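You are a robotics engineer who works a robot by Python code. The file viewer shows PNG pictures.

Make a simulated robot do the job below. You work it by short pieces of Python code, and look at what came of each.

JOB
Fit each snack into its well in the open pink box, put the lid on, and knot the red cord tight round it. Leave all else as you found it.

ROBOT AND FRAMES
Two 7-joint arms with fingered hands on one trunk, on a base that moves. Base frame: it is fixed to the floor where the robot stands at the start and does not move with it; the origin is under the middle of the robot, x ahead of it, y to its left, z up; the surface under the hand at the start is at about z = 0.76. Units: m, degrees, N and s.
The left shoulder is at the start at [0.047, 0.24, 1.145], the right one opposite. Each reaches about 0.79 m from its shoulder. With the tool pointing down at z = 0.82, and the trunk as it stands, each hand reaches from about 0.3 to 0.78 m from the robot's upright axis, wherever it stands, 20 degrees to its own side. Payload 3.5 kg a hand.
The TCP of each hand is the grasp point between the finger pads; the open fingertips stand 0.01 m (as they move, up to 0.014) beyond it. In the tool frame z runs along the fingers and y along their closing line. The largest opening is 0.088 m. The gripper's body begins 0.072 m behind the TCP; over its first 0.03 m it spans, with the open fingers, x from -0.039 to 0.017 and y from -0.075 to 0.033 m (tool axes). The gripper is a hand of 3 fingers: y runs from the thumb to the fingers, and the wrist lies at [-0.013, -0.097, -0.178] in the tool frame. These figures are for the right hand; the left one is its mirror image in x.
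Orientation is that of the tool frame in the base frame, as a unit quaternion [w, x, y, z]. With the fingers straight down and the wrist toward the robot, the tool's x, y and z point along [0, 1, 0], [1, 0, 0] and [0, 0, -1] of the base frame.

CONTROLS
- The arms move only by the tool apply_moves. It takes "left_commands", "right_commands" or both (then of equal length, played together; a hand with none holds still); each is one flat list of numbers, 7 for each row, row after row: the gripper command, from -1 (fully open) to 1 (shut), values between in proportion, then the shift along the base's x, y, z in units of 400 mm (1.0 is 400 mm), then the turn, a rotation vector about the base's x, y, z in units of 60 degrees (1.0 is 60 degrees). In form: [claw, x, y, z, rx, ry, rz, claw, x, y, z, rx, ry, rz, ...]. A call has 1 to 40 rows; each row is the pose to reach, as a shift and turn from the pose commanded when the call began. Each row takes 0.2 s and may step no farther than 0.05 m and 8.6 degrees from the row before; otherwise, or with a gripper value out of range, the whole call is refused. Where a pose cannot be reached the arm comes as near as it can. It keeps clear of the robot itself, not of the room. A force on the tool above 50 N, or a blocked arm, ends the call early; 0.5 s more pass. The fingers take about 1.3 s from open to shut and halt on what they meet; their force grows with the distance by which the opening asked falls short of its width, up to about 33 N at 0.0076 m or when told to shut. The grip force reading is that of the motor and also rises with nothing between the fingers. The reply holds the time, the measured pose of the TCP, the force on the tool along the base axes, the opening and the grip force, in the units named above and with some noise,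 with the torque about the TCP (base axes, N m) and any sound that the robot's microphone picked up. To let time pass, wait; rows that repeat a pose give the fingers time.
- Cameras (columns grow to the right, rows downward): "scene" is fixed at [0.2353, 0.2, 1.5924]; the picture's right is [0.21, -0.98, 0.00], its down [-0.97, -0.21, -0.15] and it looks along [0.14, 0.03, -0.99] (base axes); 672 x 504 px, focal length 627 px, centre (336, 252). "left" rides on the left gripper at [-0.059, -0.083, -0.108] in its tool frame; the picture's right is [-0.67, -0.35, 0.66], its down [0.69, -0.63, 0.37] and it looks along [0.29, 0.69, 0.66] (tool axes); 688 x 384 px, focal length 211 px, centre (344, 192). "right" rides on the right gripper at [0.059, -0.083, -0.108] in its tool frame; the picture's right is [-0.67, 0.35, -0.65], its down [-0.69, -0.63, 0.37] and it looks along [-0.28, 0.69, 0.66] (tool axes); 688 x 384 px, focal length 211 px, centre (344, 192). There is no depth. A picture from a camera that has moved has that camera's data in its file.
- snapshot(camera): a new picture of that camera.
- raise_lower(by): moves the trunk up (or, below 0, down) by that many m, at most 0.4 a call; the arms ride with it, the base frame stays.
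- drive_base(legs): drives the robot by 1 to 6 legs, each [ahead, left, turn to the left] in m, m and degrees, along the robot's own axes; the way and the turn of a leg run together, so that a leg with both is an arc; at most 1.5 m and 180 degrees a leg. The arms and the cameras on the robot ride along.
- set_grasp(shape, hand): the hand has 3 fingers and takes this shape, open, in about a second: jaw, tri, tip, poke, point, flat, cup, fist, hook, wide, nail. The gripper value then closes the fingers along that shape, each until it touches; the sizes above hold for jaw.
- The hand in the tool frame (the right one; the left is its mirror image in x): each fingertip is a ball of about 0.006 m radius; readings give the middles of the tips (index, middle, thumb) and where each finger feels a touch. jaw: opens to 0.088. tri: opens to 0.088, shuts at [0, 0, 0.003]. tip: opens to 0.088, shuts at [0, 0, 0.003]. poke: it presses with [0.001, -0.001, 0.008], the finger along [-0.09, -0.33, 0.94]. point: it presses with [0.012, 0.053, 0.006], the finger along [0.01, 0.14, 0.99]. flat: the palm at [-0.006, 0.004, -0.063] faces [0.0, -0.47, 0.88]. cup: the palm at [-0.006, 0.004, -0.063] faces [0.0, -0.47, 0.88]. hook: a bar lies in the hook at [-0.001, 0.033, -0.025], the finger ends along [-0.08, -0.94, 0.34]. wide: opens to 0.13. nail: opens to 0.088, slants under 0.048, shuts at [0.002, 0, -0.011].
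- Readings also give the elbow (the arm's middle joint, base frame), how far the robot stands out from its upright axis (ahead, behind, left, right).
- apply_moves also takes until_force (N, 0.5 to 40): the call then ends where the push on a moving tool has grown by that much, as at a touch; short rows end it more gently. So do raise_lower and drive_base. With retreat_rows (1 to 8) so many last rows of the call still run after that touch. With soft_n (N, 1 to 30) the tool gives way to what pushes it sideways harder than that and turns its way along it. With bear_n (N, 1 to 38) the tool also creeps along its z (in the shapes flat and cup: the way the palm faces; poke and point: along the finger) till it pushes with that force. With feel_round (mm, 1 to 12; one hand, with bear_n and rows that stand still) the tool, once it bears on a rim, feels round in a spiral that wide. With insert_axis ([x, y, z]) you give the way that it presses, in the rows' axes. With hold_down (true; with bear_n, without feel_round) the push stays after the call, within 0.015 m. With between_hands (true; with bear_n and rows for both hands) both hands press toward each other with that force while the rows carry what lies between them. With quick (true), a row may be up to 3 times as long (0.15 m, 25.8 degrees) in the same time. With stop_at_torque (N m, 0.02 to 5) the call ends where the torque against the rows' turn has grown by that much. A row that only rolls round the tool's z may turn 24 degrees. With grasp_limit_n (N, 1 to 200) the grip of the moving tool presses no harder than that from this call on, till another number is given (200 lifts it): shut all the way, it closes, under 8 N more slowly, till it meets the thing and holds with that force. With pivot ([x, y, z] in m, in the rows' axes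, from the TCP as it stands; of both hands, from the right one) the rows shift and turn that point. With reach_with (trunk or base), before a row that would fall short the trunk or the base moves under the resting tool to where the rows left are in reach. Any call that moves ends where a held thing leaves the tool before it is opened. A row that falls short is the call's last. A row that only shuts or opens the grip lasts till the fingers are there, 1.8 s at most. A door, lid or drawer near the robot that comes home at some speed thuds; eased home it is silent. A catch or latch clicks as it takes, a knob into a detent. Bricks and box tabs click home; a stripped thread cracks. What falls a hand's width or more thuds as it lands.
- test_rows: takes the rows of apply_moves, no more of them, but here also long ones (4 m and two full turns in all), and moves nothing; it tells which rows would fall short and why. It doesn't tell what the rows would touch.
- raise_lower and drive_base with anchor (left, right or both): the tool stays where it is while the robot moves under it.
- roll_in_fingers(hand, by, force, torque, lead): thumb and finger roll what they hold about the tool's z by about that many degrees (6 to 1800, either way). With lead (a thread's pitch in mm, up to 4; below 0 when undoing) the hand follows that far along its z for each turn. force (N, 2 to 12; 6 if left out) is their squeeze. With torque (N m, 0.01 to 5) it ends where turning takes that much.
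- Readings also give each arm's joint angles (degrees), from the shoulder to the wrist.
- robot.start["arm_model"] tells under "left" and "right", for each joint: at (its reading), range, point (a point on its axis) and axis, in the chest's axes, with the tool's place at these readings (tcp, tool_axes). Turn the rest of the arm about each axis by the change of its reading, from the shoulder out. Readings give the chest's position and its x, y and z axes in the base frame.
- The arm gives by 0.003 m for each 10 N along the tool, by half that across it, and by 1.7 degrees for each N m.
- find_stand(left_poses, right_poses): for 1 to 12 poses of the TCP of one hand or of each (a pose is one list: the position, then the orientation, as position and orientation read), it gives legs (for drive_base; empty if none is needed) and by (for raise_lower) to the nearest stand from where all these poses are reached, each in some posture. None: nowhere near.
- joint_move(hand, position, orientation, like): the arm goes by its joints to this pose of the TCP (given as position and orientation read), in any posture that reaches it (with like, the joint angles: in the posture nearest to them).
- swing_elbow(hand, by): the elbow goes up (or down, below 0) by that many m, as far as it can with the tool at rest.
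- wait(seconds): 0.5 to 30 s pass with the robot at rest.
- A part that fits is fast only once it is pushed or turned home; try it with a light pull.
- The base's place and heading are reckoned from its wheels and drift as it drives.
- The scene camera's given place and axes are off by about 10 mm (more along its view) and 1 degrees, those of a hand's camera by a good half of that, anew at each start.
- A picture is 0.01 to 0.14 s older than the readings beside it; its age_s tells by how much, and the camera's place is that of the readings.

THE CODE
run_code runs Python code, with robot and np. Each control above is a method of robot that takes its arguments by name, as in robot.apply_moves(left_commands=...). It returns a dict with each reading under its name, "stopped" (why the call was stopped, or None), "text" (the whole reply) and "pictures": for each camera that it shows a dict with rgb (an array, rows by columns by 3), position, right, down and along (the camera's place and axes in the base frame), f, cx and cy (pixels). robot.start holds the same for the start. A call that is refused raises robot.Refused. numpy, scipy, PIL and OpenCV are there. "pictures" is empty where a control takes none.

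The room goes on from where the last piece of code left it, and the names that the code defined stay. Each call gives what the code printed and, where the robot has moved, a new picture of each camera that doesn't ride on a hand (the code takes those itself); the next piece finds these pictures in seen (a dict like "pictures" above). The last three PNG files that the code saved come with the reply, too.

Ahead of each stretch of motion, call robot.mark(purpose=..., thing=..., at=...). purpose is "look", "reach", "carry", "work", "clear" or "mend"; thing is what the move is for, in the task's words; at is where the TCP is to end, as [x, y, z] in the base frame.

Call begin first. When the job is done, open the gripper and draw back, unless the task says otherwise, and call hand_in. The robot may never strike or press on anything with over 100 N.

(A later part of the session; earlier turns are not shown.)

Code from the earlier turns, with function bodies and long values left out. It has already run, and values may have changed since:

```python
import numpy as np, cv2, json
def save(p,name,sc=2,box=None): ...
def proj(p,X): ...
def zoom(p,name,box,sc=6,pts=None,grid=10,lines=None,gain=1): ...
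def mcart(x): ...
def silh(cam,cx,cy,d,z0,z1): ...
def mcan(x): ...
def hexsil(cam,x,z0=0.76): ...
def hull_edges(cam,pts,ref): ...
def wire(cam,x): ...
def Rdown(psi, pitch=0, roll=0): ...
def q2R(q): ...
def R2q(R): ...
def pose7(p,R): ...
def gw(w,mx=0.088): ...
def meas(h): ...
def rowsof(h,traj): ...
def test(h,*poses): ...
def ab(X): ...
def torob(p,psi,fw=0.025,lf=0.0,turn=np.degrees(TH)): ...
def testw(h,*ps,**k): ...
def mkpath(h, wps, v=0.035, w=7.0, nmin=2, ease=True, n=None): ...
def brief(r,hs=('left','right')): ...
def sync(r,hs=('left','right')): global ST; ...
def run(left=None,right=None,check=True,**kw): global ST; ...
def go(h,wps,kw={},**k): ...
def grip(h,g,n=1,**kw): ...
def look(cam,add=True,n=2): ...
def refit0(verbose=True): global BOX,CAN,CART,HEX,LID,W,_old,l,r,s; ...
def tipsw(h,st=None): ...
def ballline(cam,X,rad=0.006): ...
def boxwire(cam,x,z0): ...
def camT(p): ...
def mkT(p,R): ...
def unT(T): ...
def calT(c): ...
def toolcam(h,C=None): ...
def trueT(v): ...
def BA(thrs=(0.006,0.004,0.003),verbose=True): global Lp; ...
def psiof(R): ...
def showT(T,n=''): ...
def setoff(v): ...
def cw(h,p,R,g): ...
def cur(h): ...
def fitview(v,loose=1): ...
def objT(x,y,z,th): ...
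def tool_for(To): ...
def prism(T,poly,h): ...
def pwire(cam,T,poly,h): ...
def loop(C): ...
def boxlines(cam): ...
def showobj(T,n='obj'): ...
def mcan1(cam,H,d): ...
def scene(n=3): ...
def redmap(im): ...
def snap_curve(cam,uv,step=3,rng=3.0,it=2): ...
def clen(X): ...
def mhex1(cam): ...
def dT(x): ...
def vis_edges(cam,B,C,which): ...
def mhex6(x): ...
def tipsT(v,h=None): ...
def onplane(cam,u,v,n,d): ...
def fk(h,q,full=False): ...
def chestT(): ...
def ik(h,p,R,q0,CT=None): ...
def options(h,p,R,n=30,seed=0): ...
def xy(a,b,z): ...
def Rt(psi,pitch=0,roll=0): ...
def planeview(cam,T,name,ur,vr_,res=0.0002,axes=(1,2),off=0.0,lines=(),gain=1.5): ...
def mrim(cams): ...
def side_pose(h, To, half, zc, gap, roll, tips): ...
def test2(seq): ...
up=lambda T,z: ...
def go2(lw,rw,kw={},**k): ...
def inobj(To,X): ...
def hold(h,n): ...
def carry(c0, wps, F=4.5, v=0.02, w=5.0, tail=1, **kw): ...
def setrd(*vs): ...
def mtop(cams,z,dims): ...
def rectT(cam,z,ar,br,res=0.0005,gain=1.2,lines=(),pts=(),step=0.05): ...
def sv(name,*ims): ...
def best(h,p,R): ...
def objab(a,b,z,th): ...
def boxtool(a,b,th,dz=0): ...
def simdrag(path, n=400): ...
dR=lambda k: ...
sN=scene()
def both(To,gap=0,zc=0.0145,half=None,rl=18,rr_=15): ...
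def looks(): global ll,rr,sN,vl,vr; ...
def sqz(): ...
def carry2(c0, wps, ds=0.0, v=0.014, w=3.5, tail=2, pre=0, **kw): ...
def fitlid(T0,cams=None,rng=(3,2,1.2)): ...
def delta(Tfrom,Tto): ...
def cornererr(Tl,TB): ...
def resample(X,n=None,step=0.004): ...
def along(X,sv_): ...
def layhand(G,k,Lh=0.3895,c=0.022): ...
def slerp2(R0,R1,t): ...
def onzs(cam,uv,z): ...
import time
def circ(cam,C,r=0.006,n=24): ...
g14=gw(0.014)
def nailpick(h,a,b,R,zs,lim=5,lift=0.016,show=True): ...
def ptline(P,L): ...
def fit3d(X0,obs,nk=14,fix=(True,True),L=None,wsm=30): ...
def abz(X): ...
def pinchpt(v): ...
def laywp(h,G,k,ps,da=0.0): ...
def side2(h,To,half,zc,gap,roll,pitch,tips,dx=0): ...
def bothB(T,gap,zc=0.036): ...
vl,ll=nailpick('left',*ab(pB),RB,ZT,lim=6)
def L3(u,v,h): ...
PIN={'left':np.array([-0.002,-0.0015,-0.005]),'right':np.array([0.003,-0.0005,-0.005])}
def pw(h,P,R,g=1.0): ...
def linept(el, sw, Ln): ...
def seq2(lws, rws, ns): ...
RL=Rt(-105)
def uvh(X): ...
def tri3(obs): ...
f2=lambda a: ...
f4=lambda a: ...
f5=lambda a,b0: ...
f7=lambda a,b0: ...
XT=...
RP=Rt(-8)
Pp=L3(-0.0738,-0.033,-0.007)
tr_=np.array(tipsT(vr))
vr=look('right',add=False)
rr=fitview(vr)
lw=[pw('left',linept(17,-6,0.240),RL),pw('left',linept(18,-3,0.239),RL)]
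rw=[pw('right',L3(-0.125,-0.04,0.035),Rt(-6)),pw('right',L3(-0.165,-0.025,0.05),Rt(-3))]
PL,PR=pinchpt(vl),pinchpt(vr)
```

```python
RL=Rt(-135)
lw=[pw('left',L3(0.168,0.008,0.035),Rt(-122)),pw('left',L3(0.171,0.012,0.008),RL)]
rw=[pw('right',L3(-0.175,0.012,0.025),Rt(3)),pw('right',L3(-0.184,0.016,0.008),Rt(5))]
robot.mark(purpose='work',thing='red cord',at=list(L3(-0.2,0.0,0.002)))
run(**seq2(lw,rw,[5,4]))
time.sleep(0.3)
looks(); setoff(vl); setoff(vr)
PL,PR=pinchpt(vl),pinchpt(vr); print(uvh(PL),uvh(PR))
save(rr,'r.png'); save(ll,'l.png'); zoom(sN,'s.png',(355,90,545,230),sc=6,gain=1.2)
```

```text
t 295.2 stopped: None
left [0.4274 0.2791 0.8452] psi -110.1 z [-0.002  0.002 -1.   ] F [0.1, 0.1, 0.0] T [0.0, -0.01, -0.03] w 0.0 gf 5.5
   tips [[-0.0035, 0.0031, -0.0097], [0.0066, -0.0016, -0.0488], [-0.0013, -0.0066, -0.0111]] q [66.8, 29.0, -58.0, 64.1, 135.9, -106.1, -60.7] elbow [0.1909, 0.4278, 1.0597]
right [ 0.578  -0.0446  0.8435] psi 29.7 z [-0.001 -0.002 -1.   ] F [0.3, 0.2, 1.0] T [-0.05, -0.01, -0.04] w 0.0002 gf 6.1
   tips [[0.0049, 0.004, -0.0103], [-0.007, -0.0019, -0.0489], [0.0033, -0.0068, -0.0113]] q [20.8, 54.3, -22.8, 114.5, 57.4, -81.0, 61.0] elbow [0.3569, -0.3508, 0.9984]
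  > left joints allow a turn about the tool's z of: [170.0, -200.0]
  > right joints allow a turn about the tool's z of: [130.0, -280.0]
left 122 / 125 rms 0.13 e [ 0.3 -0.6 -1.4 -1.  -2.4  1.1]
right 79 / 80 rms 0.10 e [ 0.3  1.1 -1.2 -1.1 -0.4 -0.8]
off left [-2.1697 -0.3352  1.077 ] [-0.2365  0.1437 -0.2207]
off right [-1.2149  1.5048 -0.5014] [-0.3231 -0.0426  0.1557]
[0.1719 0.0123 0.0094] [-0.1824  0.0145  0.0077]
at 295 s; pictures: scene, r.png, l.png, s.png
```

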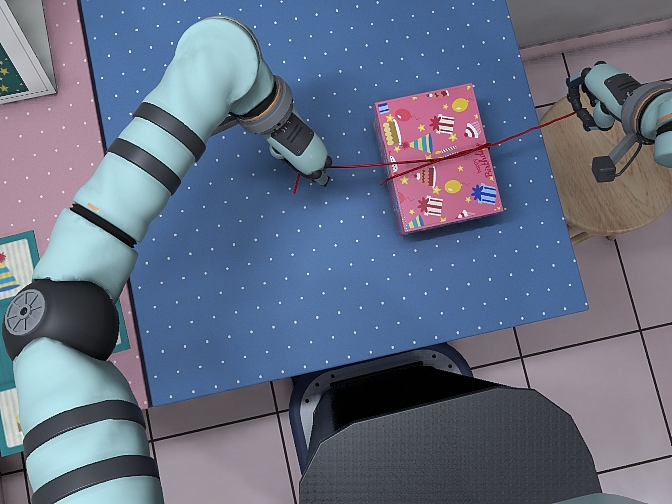

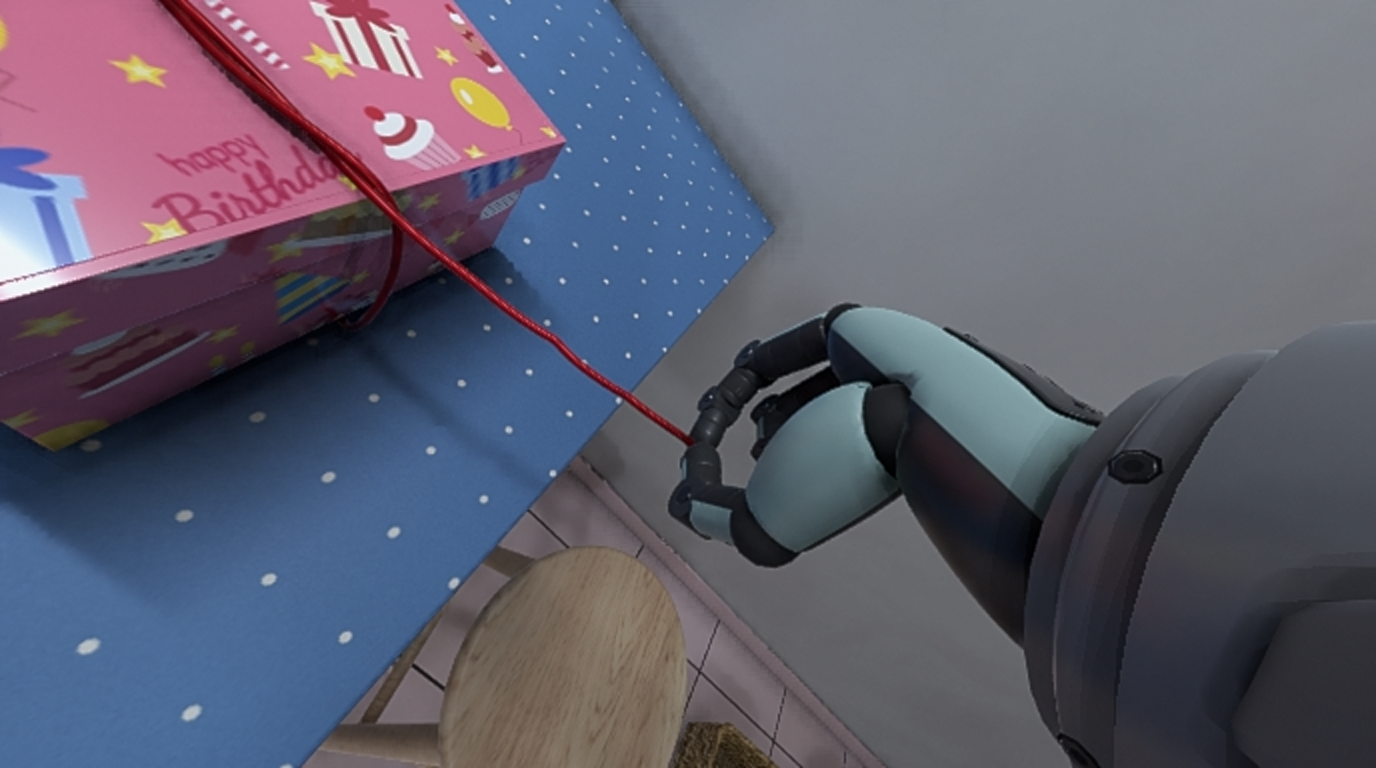

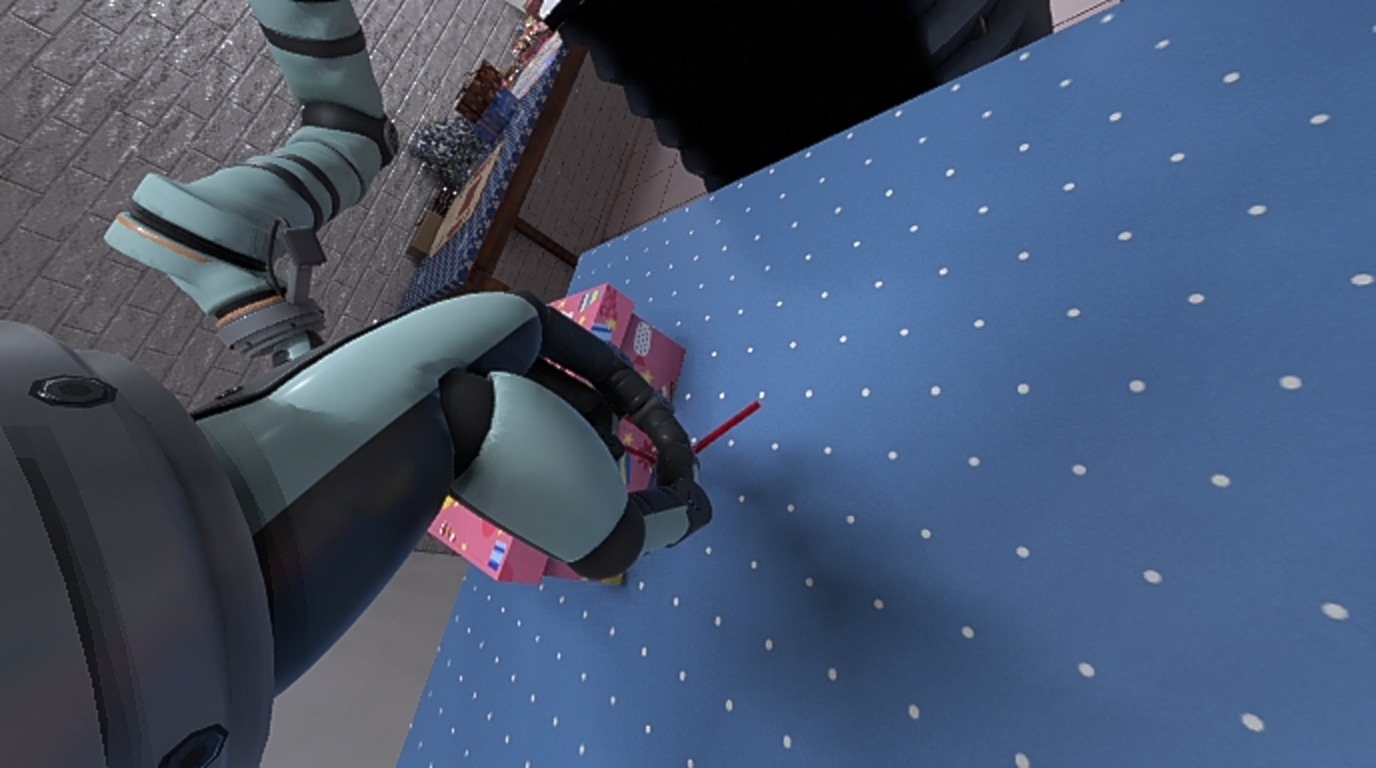

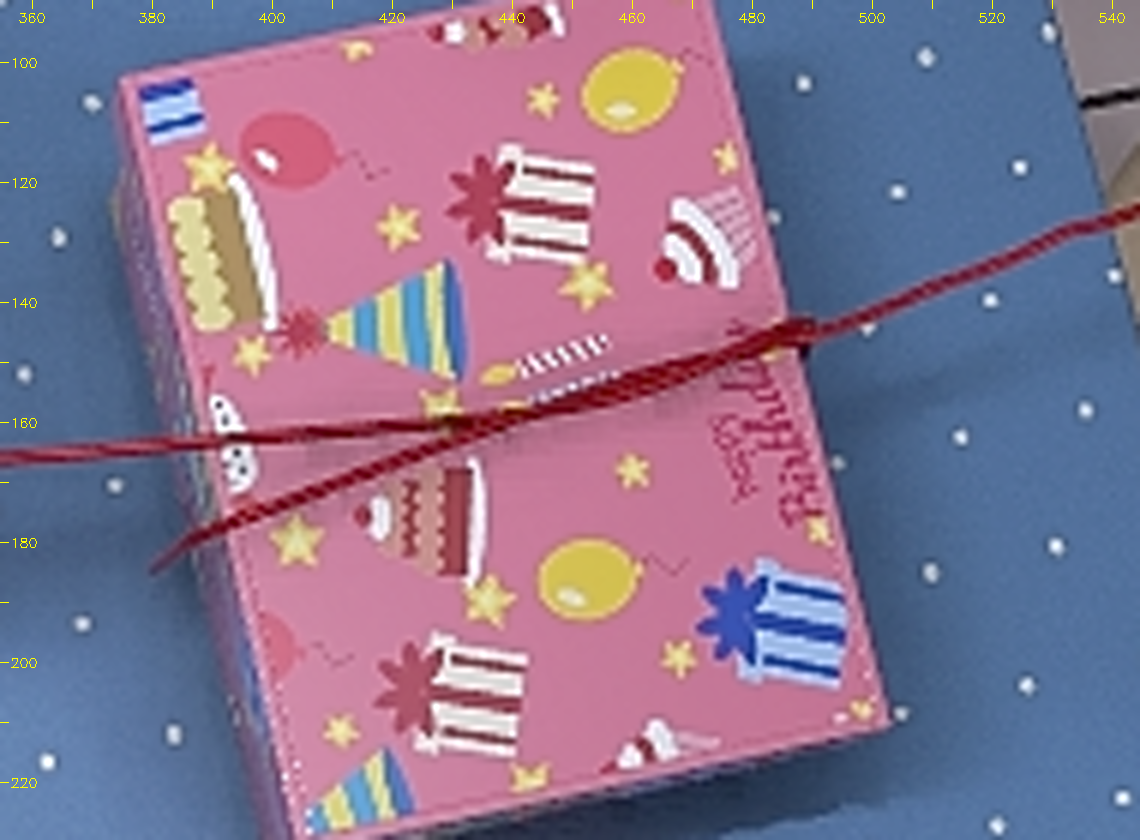

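```python
RRp=Rt(0)
a_=mkpath('left',[pw('left',L3(0.192,0.008,0.008),RL)],n=16,ease=False); b_=mkpath('right',[pw('right',L3(-0.212,0.004,0.008),RRp)],n=16,ease=False)
robot.mark(purpose='work',thing='red cord',at=list(L3(-0.205,0.005,0.003)))
run(left=a_,right=b_,until_force=2.0)
looks()
PL,PR=pinchpt(vl),pinchpt(vr); print(uvh(PL),uvh(PR))
save(rr,'r.png'); save(ll,'l.png'); zoom(sN,'s.png',(355,90,545,230),sc=6,gain=1.2)
```

```text
t 297.4 stopped: stopped in row 9 (right hand): the force on the tool changed by as much as was asked; the commanded pose now lies on the row's line, as far along as the tool got
left [0.4217 0.2841 0.8456] psi -110.1 z [-0.002  0.002 -1.   ] F [0.4, -1.3, 0.2] T [-0.03, 0.0, 0.0] w 0.0 gf 6.6
   tips [[-0.0035, 0.0031, -0.0097], [0.0066, -0.0016, -0.0488], [-0.0013, -0.0066, -0.0111]] q [66.1, 30.4, -57.9, 65.7, 136.0, -106.2, -60.5] elbow [0.184, 0.4315, 1.0604]
right [ 0.5787 -0.0594  0.8445] psi 27.6 z [-0.004 -0.002 -1.   ] F [-0.1, 2.2, 0.3] T [0.02, 0.01, 0.03] w 0.0002 gf 5.8
   tips [[0.0049, 0.004, -0.0103], [-0.007, -0.0019, -0.0489], [0.0032, -0.0059, -0.0114]] q [18.8, 55.7, -21.4, 115.3, 57.1, -80.9, 62.4] elbow [0.3507, -0.3606, 1.0041]
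  > left joints allow a turn about the tool's z of: [170.0, -200.0]
  > right joints allow a turn about the tool's z of: [130.0, -280.0]
  > stopped in row 9 (right hand): the force on the tool changed by as much as was asked; the commanded pose now lies on the row's line, as far along as the tool got
left 125 / 127 rms 0.15 e [ 0.   1.3 -0.2  1.1 -1.6  1.7]
right 72 / 73 rms 0.10 e [ 0.4  0.5  0.1 -1.2  1.   0.6]
[0.1796 0.0104 0.0093] [-0.1956  0.01    0.008 ]
at 297 s; pictures: scene, r.png, l.png, s.png
```

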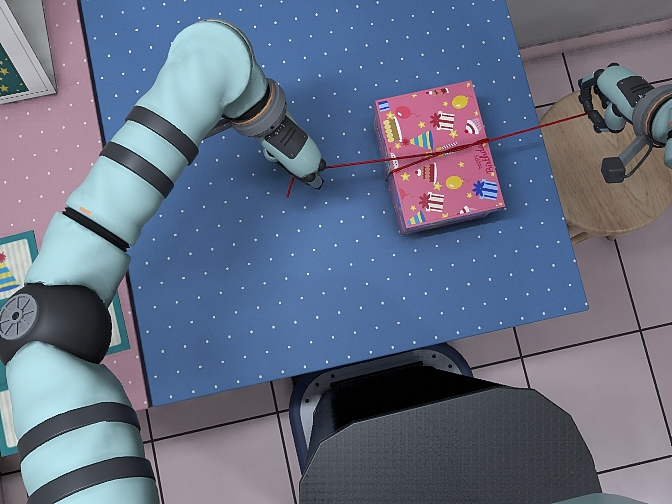

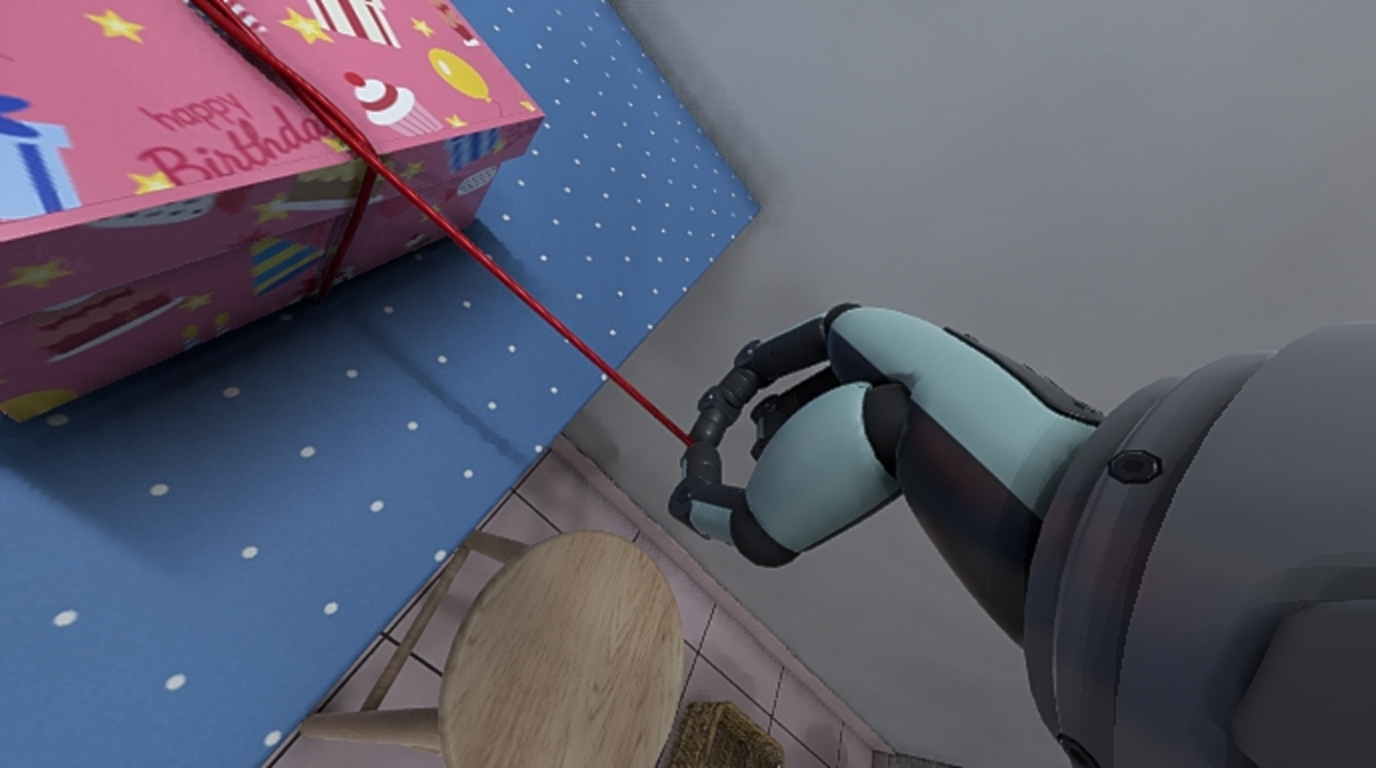

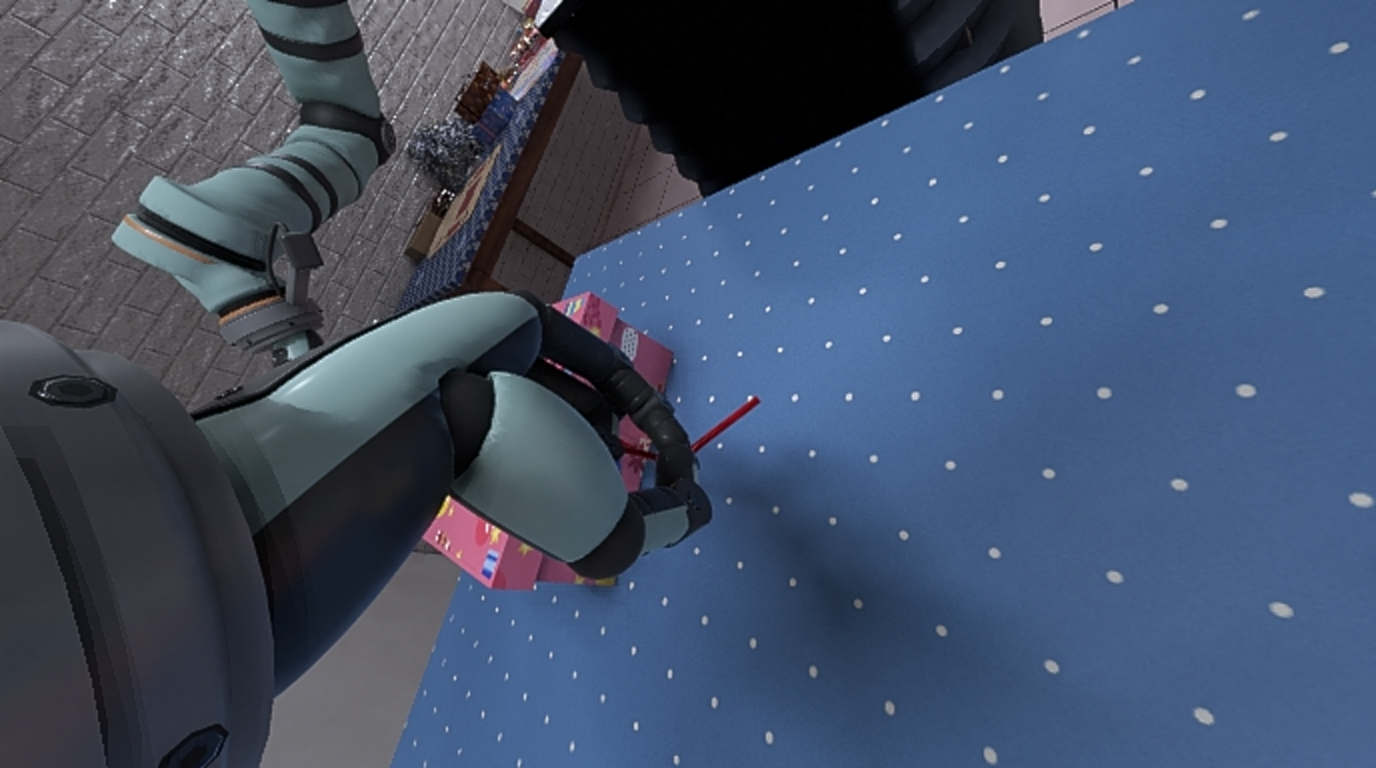

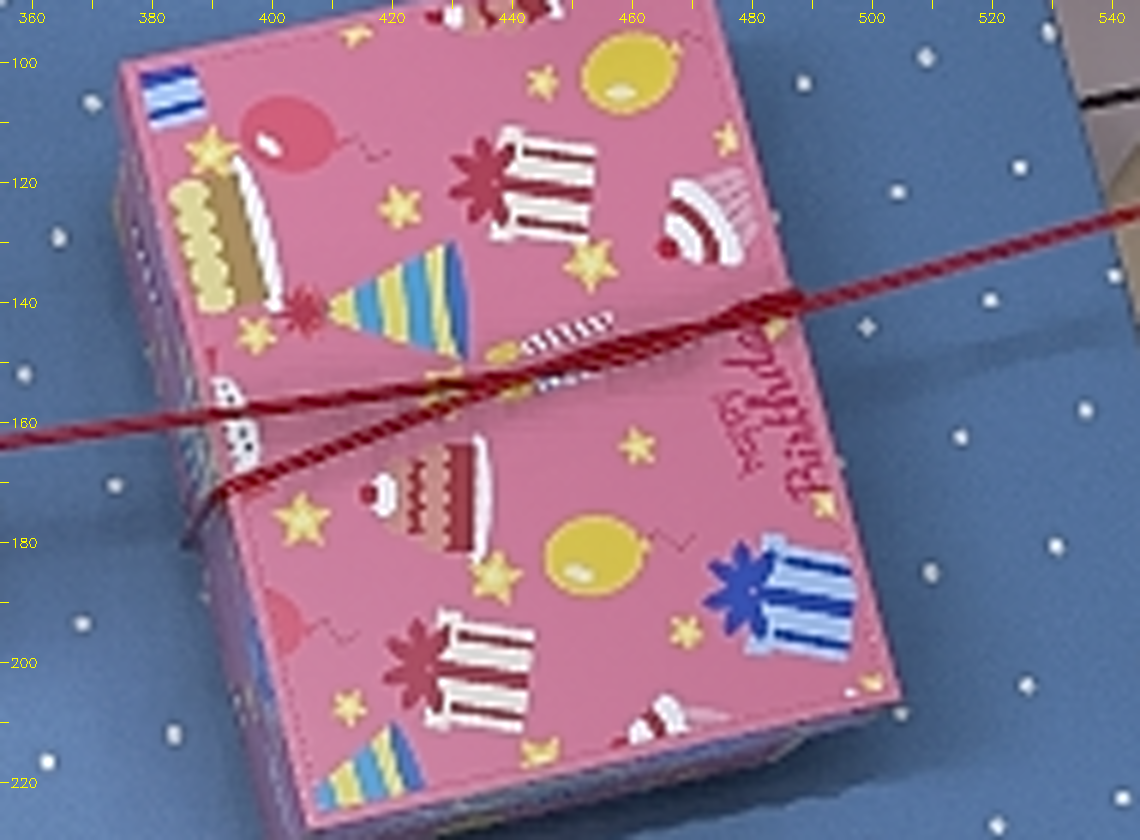

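```python
setoff(vl); setoff(vr)
print(uvh(cur('left')[0]+cur('left')[1].apply(PIN['left'])),uvh(cur('right')[0]+cur('right')[1].apply(PIN['right'])))
lw=[pw('left',L3(0.1755,-0.034,0.007),Rt(-135)),pw('left',L3(0.159,-0.075,0.006),Rt(-135))]
rw=[pw('right',L3(-0.190,0.045,0.007),Rt(15)),pw('right',L3(-0.172,0.081,0.006),Rt(30))]
robot.mark(purpose='work',thing='red cord',at=list(L3(-0.104,0.149,0.0)))
tr=seq2(lw,rw,[4,4]); run(left=tr['left']+[tr['left'][-1]]*2,right=tr['right']+[tr['right'][-1]]*2)
looks()
PL,PR=pinchpt(vl),pinchpt(vr); print(uvh(PL),uvh(PR))
zoom(rr,'r.png',(100,0,400,290),sc=3.5.__int__()+1,gain=1.2); zoom(sN,'s.png',(355,90,545,230),sc=6,gain=1.2)
```

```text
off left [0.5184 0.0843 0.1847] [-0.0401 -0.0321 -0.2201]
off right [ 0.5717  1.6359 -0.5151] [-0.0221 -0.1145 -0.0544]
[0.1791 0.0105 0.0089] [-0.1966  0.0105  0.0071]
t 299.7 stopped: None
left [0.3526 0.2297 0.8416] psi -110.1 z [-0.002  0.002 -1.   ] F [0.8, 0.4, -0.7] T [0.04, -0.03, 0.0] w 0.0 gf 5.8
   tips [[-0.0035, 0.0031, -0.0097], [0.0066, -0.0016, -0.0488], [-0.0013, -0.0066, -0.0111]] q [58.9, 36.4, -59.4, 91.2, 127.9, -96.6, -49.0] elbow [0.1464, 0.4573, 1.0382]
right [ 0.6328 -0.0057  0.8441] psi 54.5 z [ 0.003  0.001 -1.   ] F [0.0, 0.0, -0.6] T [0.0, -0.03, 0.01] w 0.0002 gf 6.4
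   tips [[0.0049, 0.004, -0.0103], [-0.007, -0.0019, -0.0489], [0.0032, -0.0059, -0.0114]] q [33.9, 52.7, -27.6, 93.9, 76.6, -67.4, 19.2] elbow [0.3997, -0.3136, 1.0157]
  > left_mean force: [0.51, -0.32, -0.1]
  > right_mean force: [-0.47, 0.43, -0.13]
  > left joints allow a turn about the tool's z of: [190.0, -180.0]
  > right joints allow a turn about the tool's z of: [160.0, -110.0]
left 70 / 71 rms 0.12 e [ 0.8  1.5 -0.9 -1.2 -1.   1.3]
right 89 / 89 rms 0.10 e [ 0.  -0.3 -1.2 -1.1  0.3  1.1]
[ 0.1584 -0.0752  0.0061] [-0.1709  0.0791  0.0084]
at 300 s; pictures: scene, r.png, s.png
```

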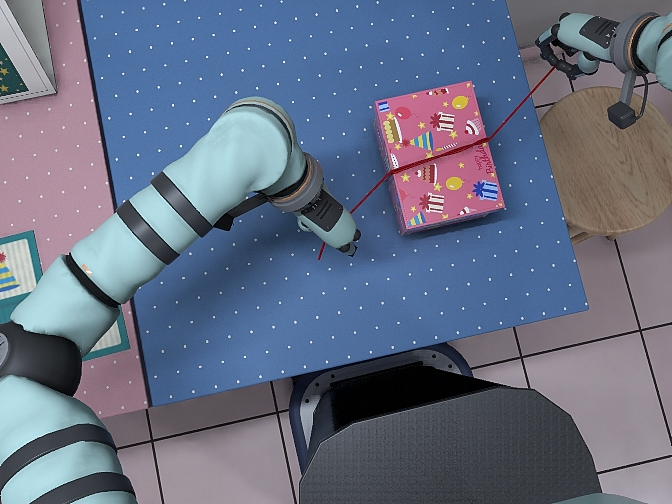

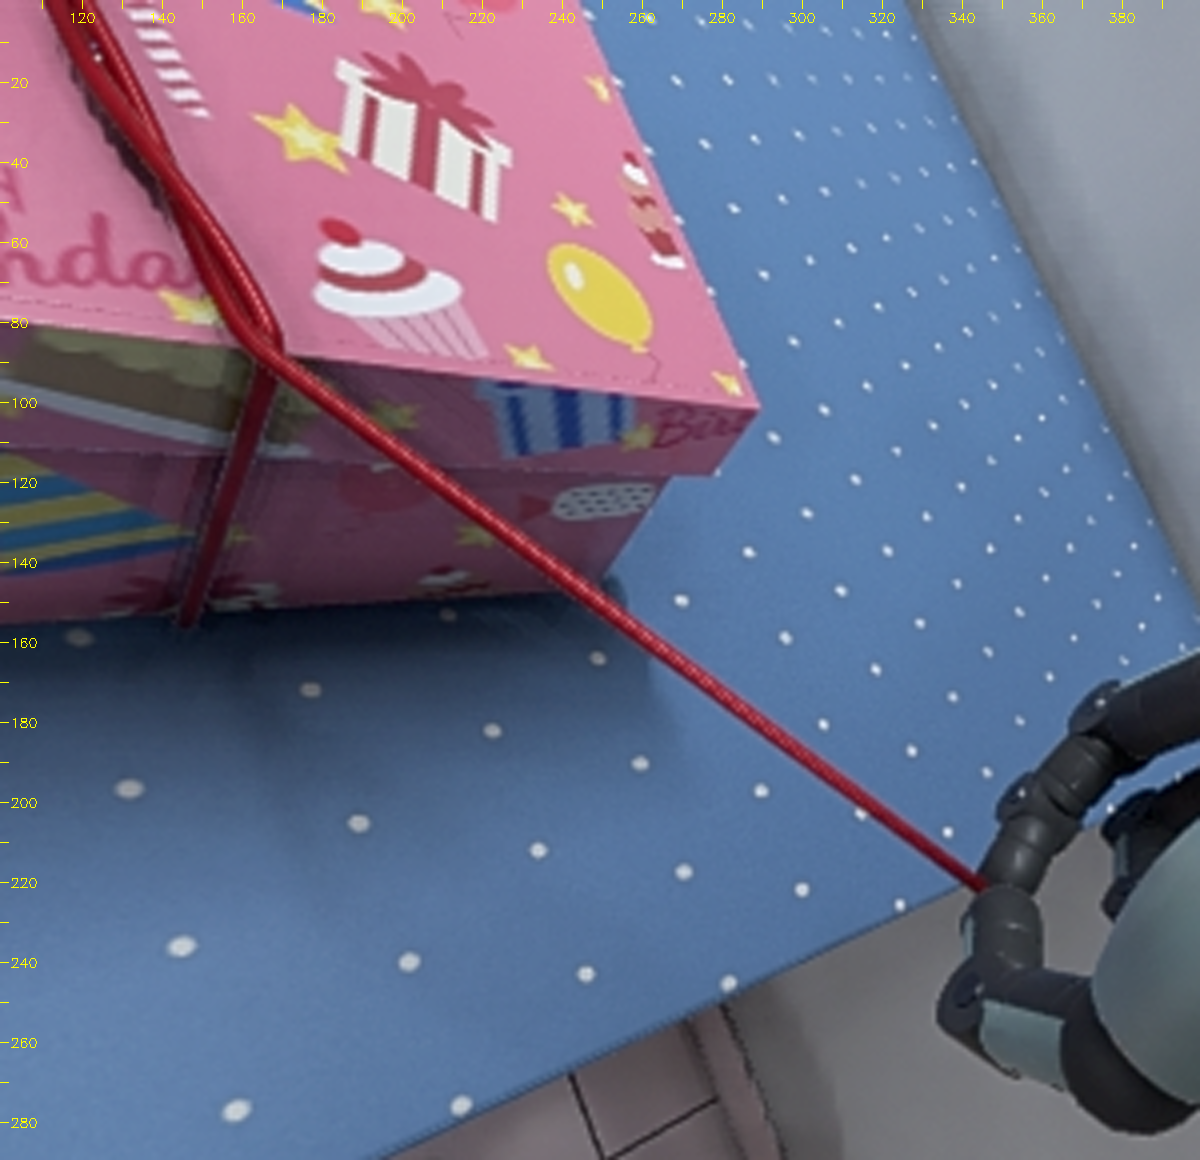

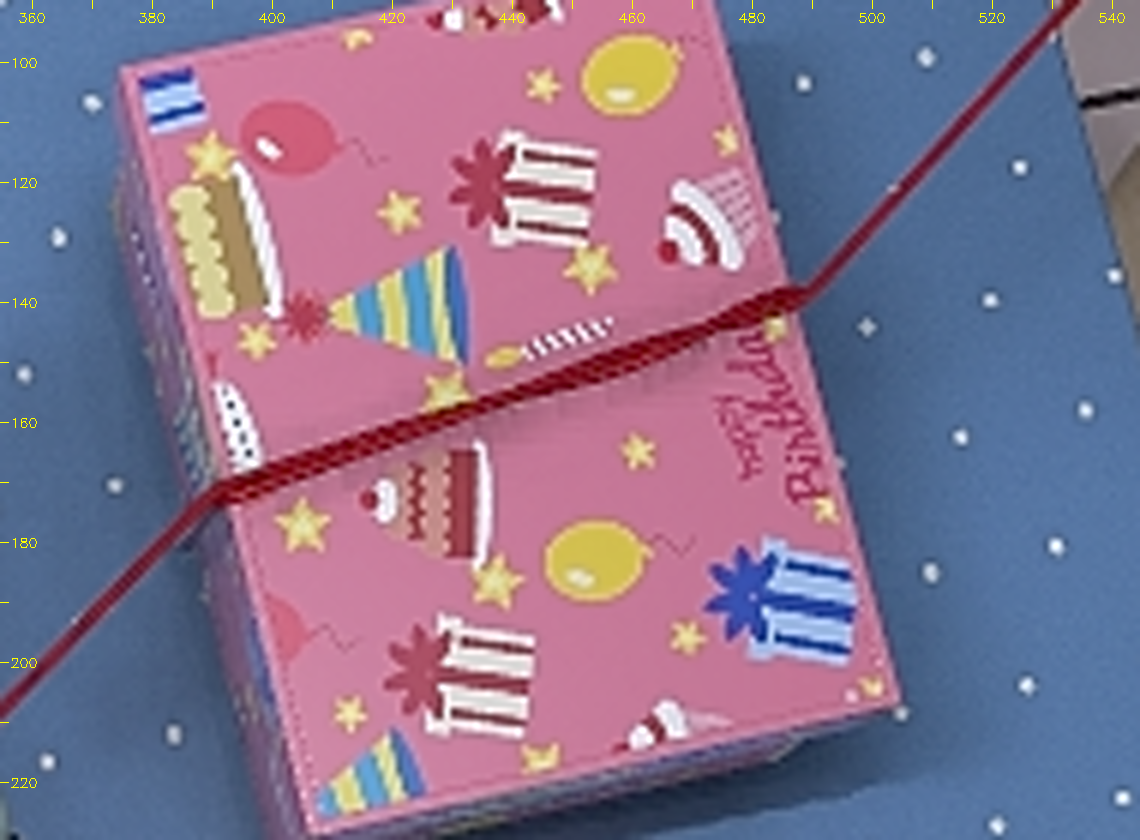

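```python
setoff(vl); setoff(vr)
lw=[pw('left',L3(0.152,-0.078,0.034),Rt(-135)),pw('left',L3(0.139,-0.079,0.057),Rt(-135))]
rw=[pw('right',L3(-0.164,0.084,0.036),Rt(35)),pw('right',L3(-0.149,0.085,0.063),Rt(38))]
tr=seq2(lw,rw,[3,3]); run(left=tr['left']+[tr['left'][-1]]*2,right=tr['right']+[tr['right'][-1]]*2)
looks()
PL,PR=pinchpt(vl),pinchpt(vr); print(uvh(PL),uvh(PR))
zoom(rr,'r.png',(100,0,400,290),sc=4,gain=1.2); zoom(sN,'s.png',(355,90,545,230),sc=6,gain=1.2)
```

```text
off left [ 0.8165 -0.8883 -0.0892] [ 0.0662  0.0187 -0.2073]
off right [-0.4345  1.572   1.0712] [ 0.0222 -0.2854 -0.3192]
t 301.5 stopped: None
left [0.357  0.2117 0.8914] psi -110.1 z [-0.002  0.002 -1.   ] F [0.4, -0.2, -0.1] T [0.0, -0.01, 0.0] w 0.0 gf 5.8
   tips [[-0.0035, 0.0031, -0.0097], [0.0066, -0.0016, -0.0488], [-0.0013, -0.0066, -0.0111]] q [64.5, 37.2, -59.3, 95.6, 132.3, -97.2, -42.1] elbow [0.1632, 0.4584, 1.066]
right [0.63   0.0159 0.8975] psi 62.5 z [-0.008 -0.    -1.   ] F [0.4, -0.5, 0.1] T [0.0, -0.01, -0.01] w 0.0002 gf 6.0
   tips [[0.0049, 0.004, -0.0103], [-0.007, -0.0019, -0.0489], [0.0032, -0.0059, -0.0114]] q [41.1, 54.8, -28.5, 94.8, 87.8, -74.4, 15.9] elbow [0.4249, -0.3017, 1.0442]
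  > left_mean force: [-0.06, -0.13, -0.28]
  > right_mean force: [-0.02, -0.21, 0.2]
  > left joints allow a turn about the tool's z of: [200.0, -150.0]
  > right joints allow a turn about the tool's z of: [100.0, -120.0]
left 75 / 75 rms 0.11 e [ 0.6  0.8  0.   0.6  0.5 -0.7]
right 116 / 123 rms 0.11 e [-0.7  1.1 -0.5  0.1  0.2  0.1]
[ 0.141  -0.0794  0.0559] [-0.1498  0.0848  0.0612]
at 304 s; pictures: scene, r.png, s.png
```

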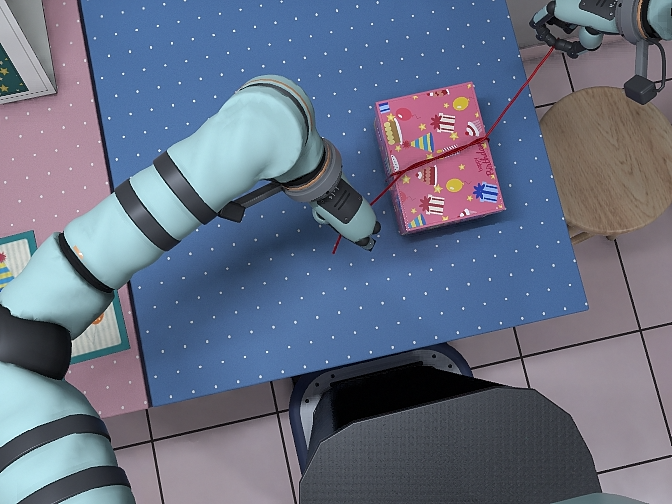

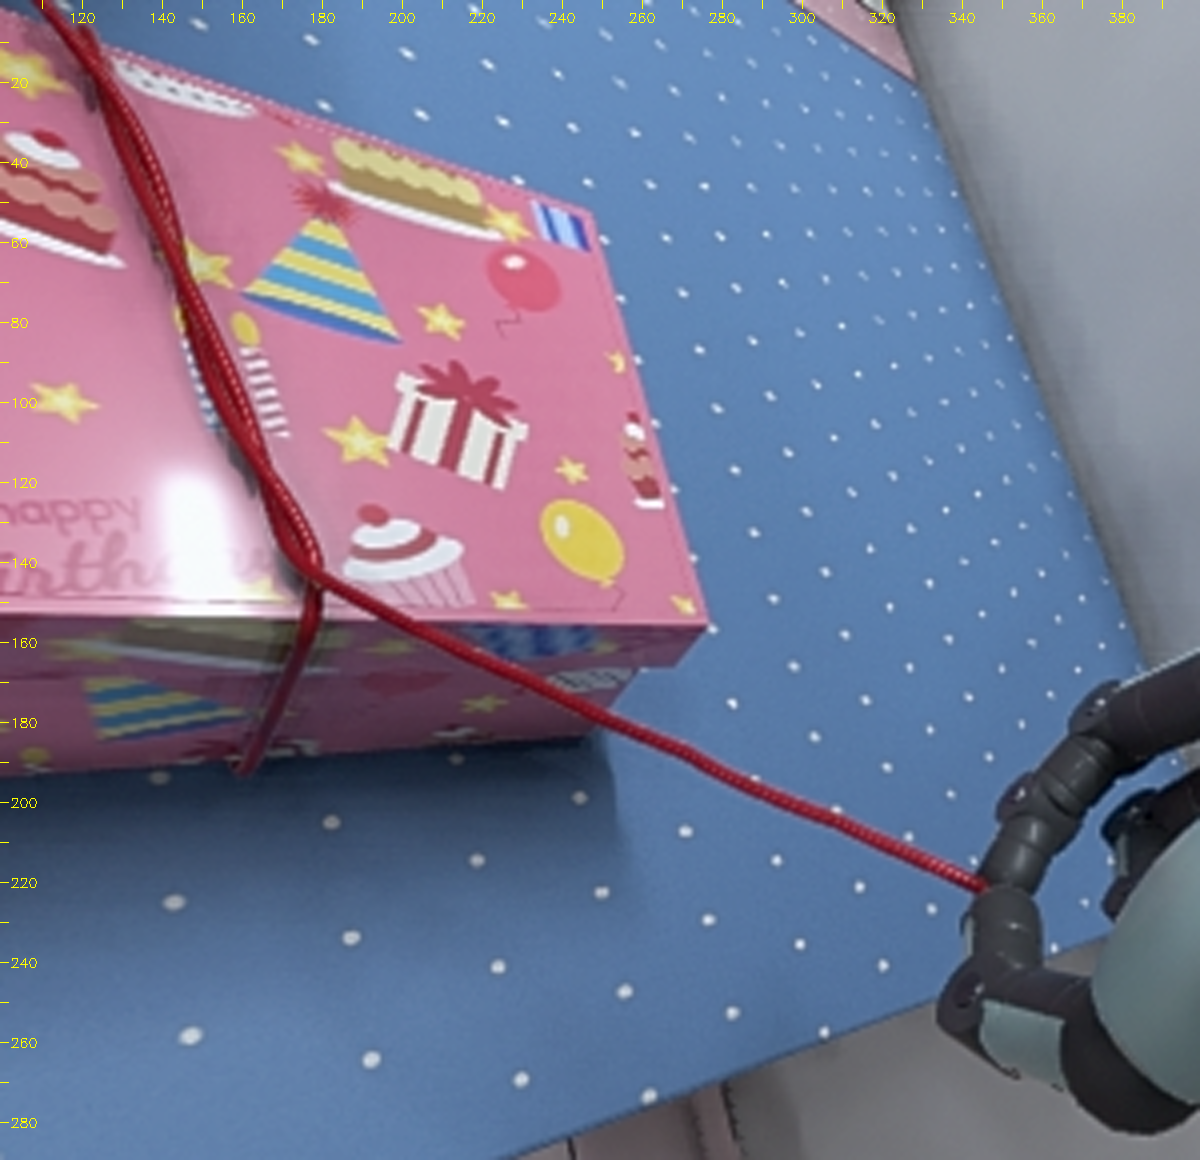

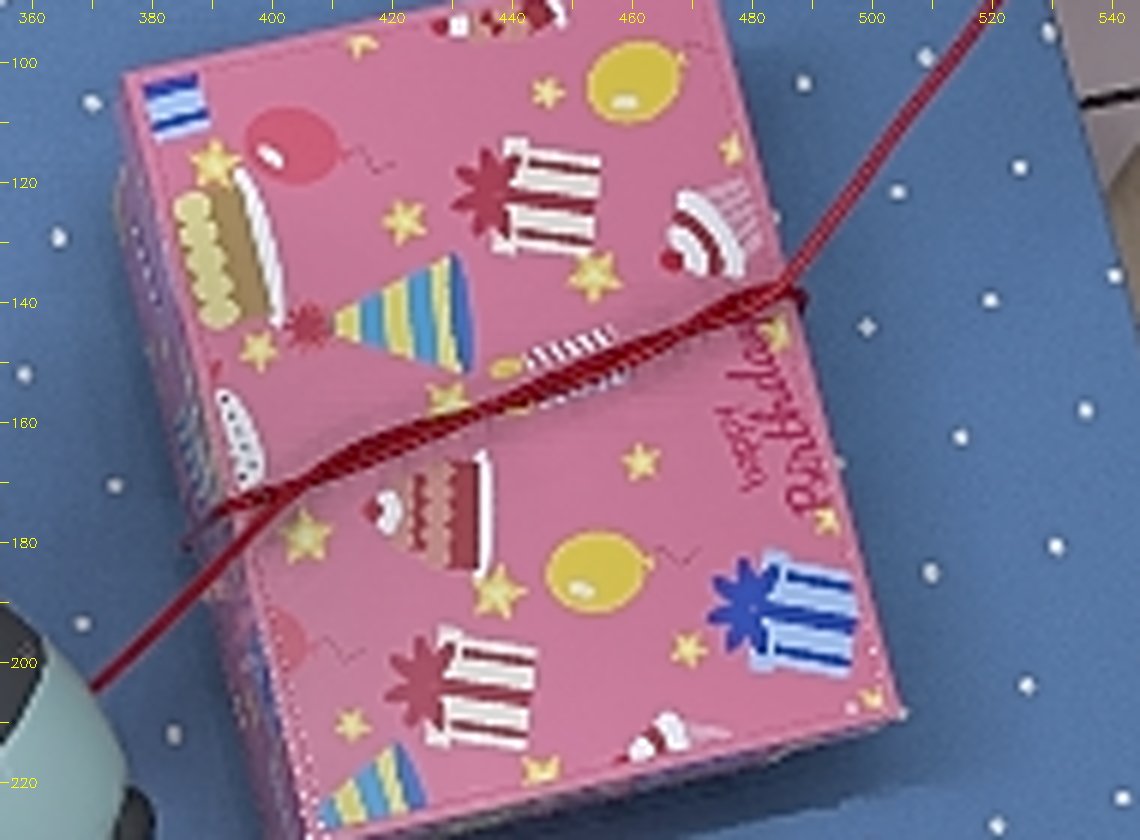

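```python
setoff(vl); setoff(vr)
lw=[pw('left',L3(0.128,-0.104,0.034),Rt(-130)),pw('left',L3(0.1145,-0.122,0.014),Rt(-125))]
rw=[pw('right',L3(-0.136,0.112,0.038),Rt(50)),pw('right',L3(-0.1235,0.131,0.016),Rt(58))]
run(**seq2(lw,rw,[3,3]))
a_=mkpath('left',[pw('left',L3(0.099,-0.144,0.011),Rt(-122))],n=12,ease=False); b_=mkpath('right',[pw('right',L3(-0.107,0.152,0.013),Rt(60))],n=12,ease=False)
run(left=a_,right=b_,until_force=3.0)
looks()
PL,PR=pinchpt(vl),pinchpt(vr); print(uvh(PL),uvh(PR))
zoom(rr,'r.png',(100,0,400,290),sc=4,gain=1.2); zoom(sN,'s.png',(355,90,545,230),sc=6,gain=1.2)
```

```text
off left [-0.0835  0.4063 -1.5879] [ 0.1445  0.0759 -0.1951]
off right [ 0.7987  0.6102 -1.6033] [-0.0917  0.0447 -0.5717]
t 306.7 stopped: None
left [0.3294 0.1675 0.852 ] psi -100.0 z [ 0.002 -0.004 -1.   ] F [-1.0, 0.2, 0.2] T [0.01, 0.0, -0.03] w 0.0 gf 5.7
   tips [[-0.0035, 0.0031, -0.0097], [0.0066, -0.0016, -0.0488], [-0.0013, -0.0066, -0.0111]] q [57.1, 35.6, -61.0, 104.0, 115.9, -84.9, -32.4] elbow [0.14, 0.4554, 1.0278]
right [0.6582 0.0627 0.8549] psi 82.9 z [ 0.     0.008 -1.   ] F [0.1, -0.5, -1.1] T [0.01, -0.01, 0.01] w 0.0002 gf 6.0
   tips [[0.0049, 0.004, -0.0103], [-0.007, -0.0019, -0.0489], [0.0032, -0.0059, -0.0114]] q [49.7, 42.1, -30.1, 69.2, 99.9, -76.9, -19.8] elbow [0.4388, -0.2268, 1.0301]
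  > left joints allow a turn about the tool's z of: [210.0, -150.0]
  > right joints allow a turn about the tool's z of: [170.0, -40.0]
t 310.1 stopped: None
left [0.3164 0.1467 0.8479] psi -97.0 z [-0.    -0.004 -1.   ] F [1.7, -0.1, 0.0] T [0.02, 0.01, 0.02] w 0.0 gf 6.2
   tips [[-0.0035, 0.0031, -0.0097], [0.0066, -0.0016, -0.0488], [-0.0013, -0.0066, -0.0111]] q [55.8, 34.5, -62.6, 108.1, 109.7, -81.6, -26.2] elbow [0.1417, 0.4505, 1.0169]
right [0.6697 0.0857 0.8521] psi 84.4 z [-0.002  0.006 -1.   ] F [-1.3, -0.1, 1.1] T [-0.01, 0.02, 0.01] w 0.0002 gf 6.5
   tips [[0.0049, 0.004, -0.0103], [-0.007, -0.0019, -0.0489], [0.0032, -0.0059, -0.0114]] q [54.6, 37.3, -30.8, 59.9, 100.2, -77.5, -24.3] elbow [0.449, -0.1955, 1.0348]
  > left joints allow a turn about the tool's z of: [220.0, -140.0]
  > right joints allow a turn about the tool's z of: [150.0, -30.0]
left 47 / 48 rms 0.12 e [-0.6  0.5 -1.1  1.1 -0.4  1.7]
right 112 / 112 rms 0.11 e [-0.9  0.1 -1.1 -0.2  0.7  0.7]
[ 0.0988 -0.1435  0.0123] [-0.1054  0.1496  0.0162]
at 310 s; pictures: scene, r.png, s.png
```

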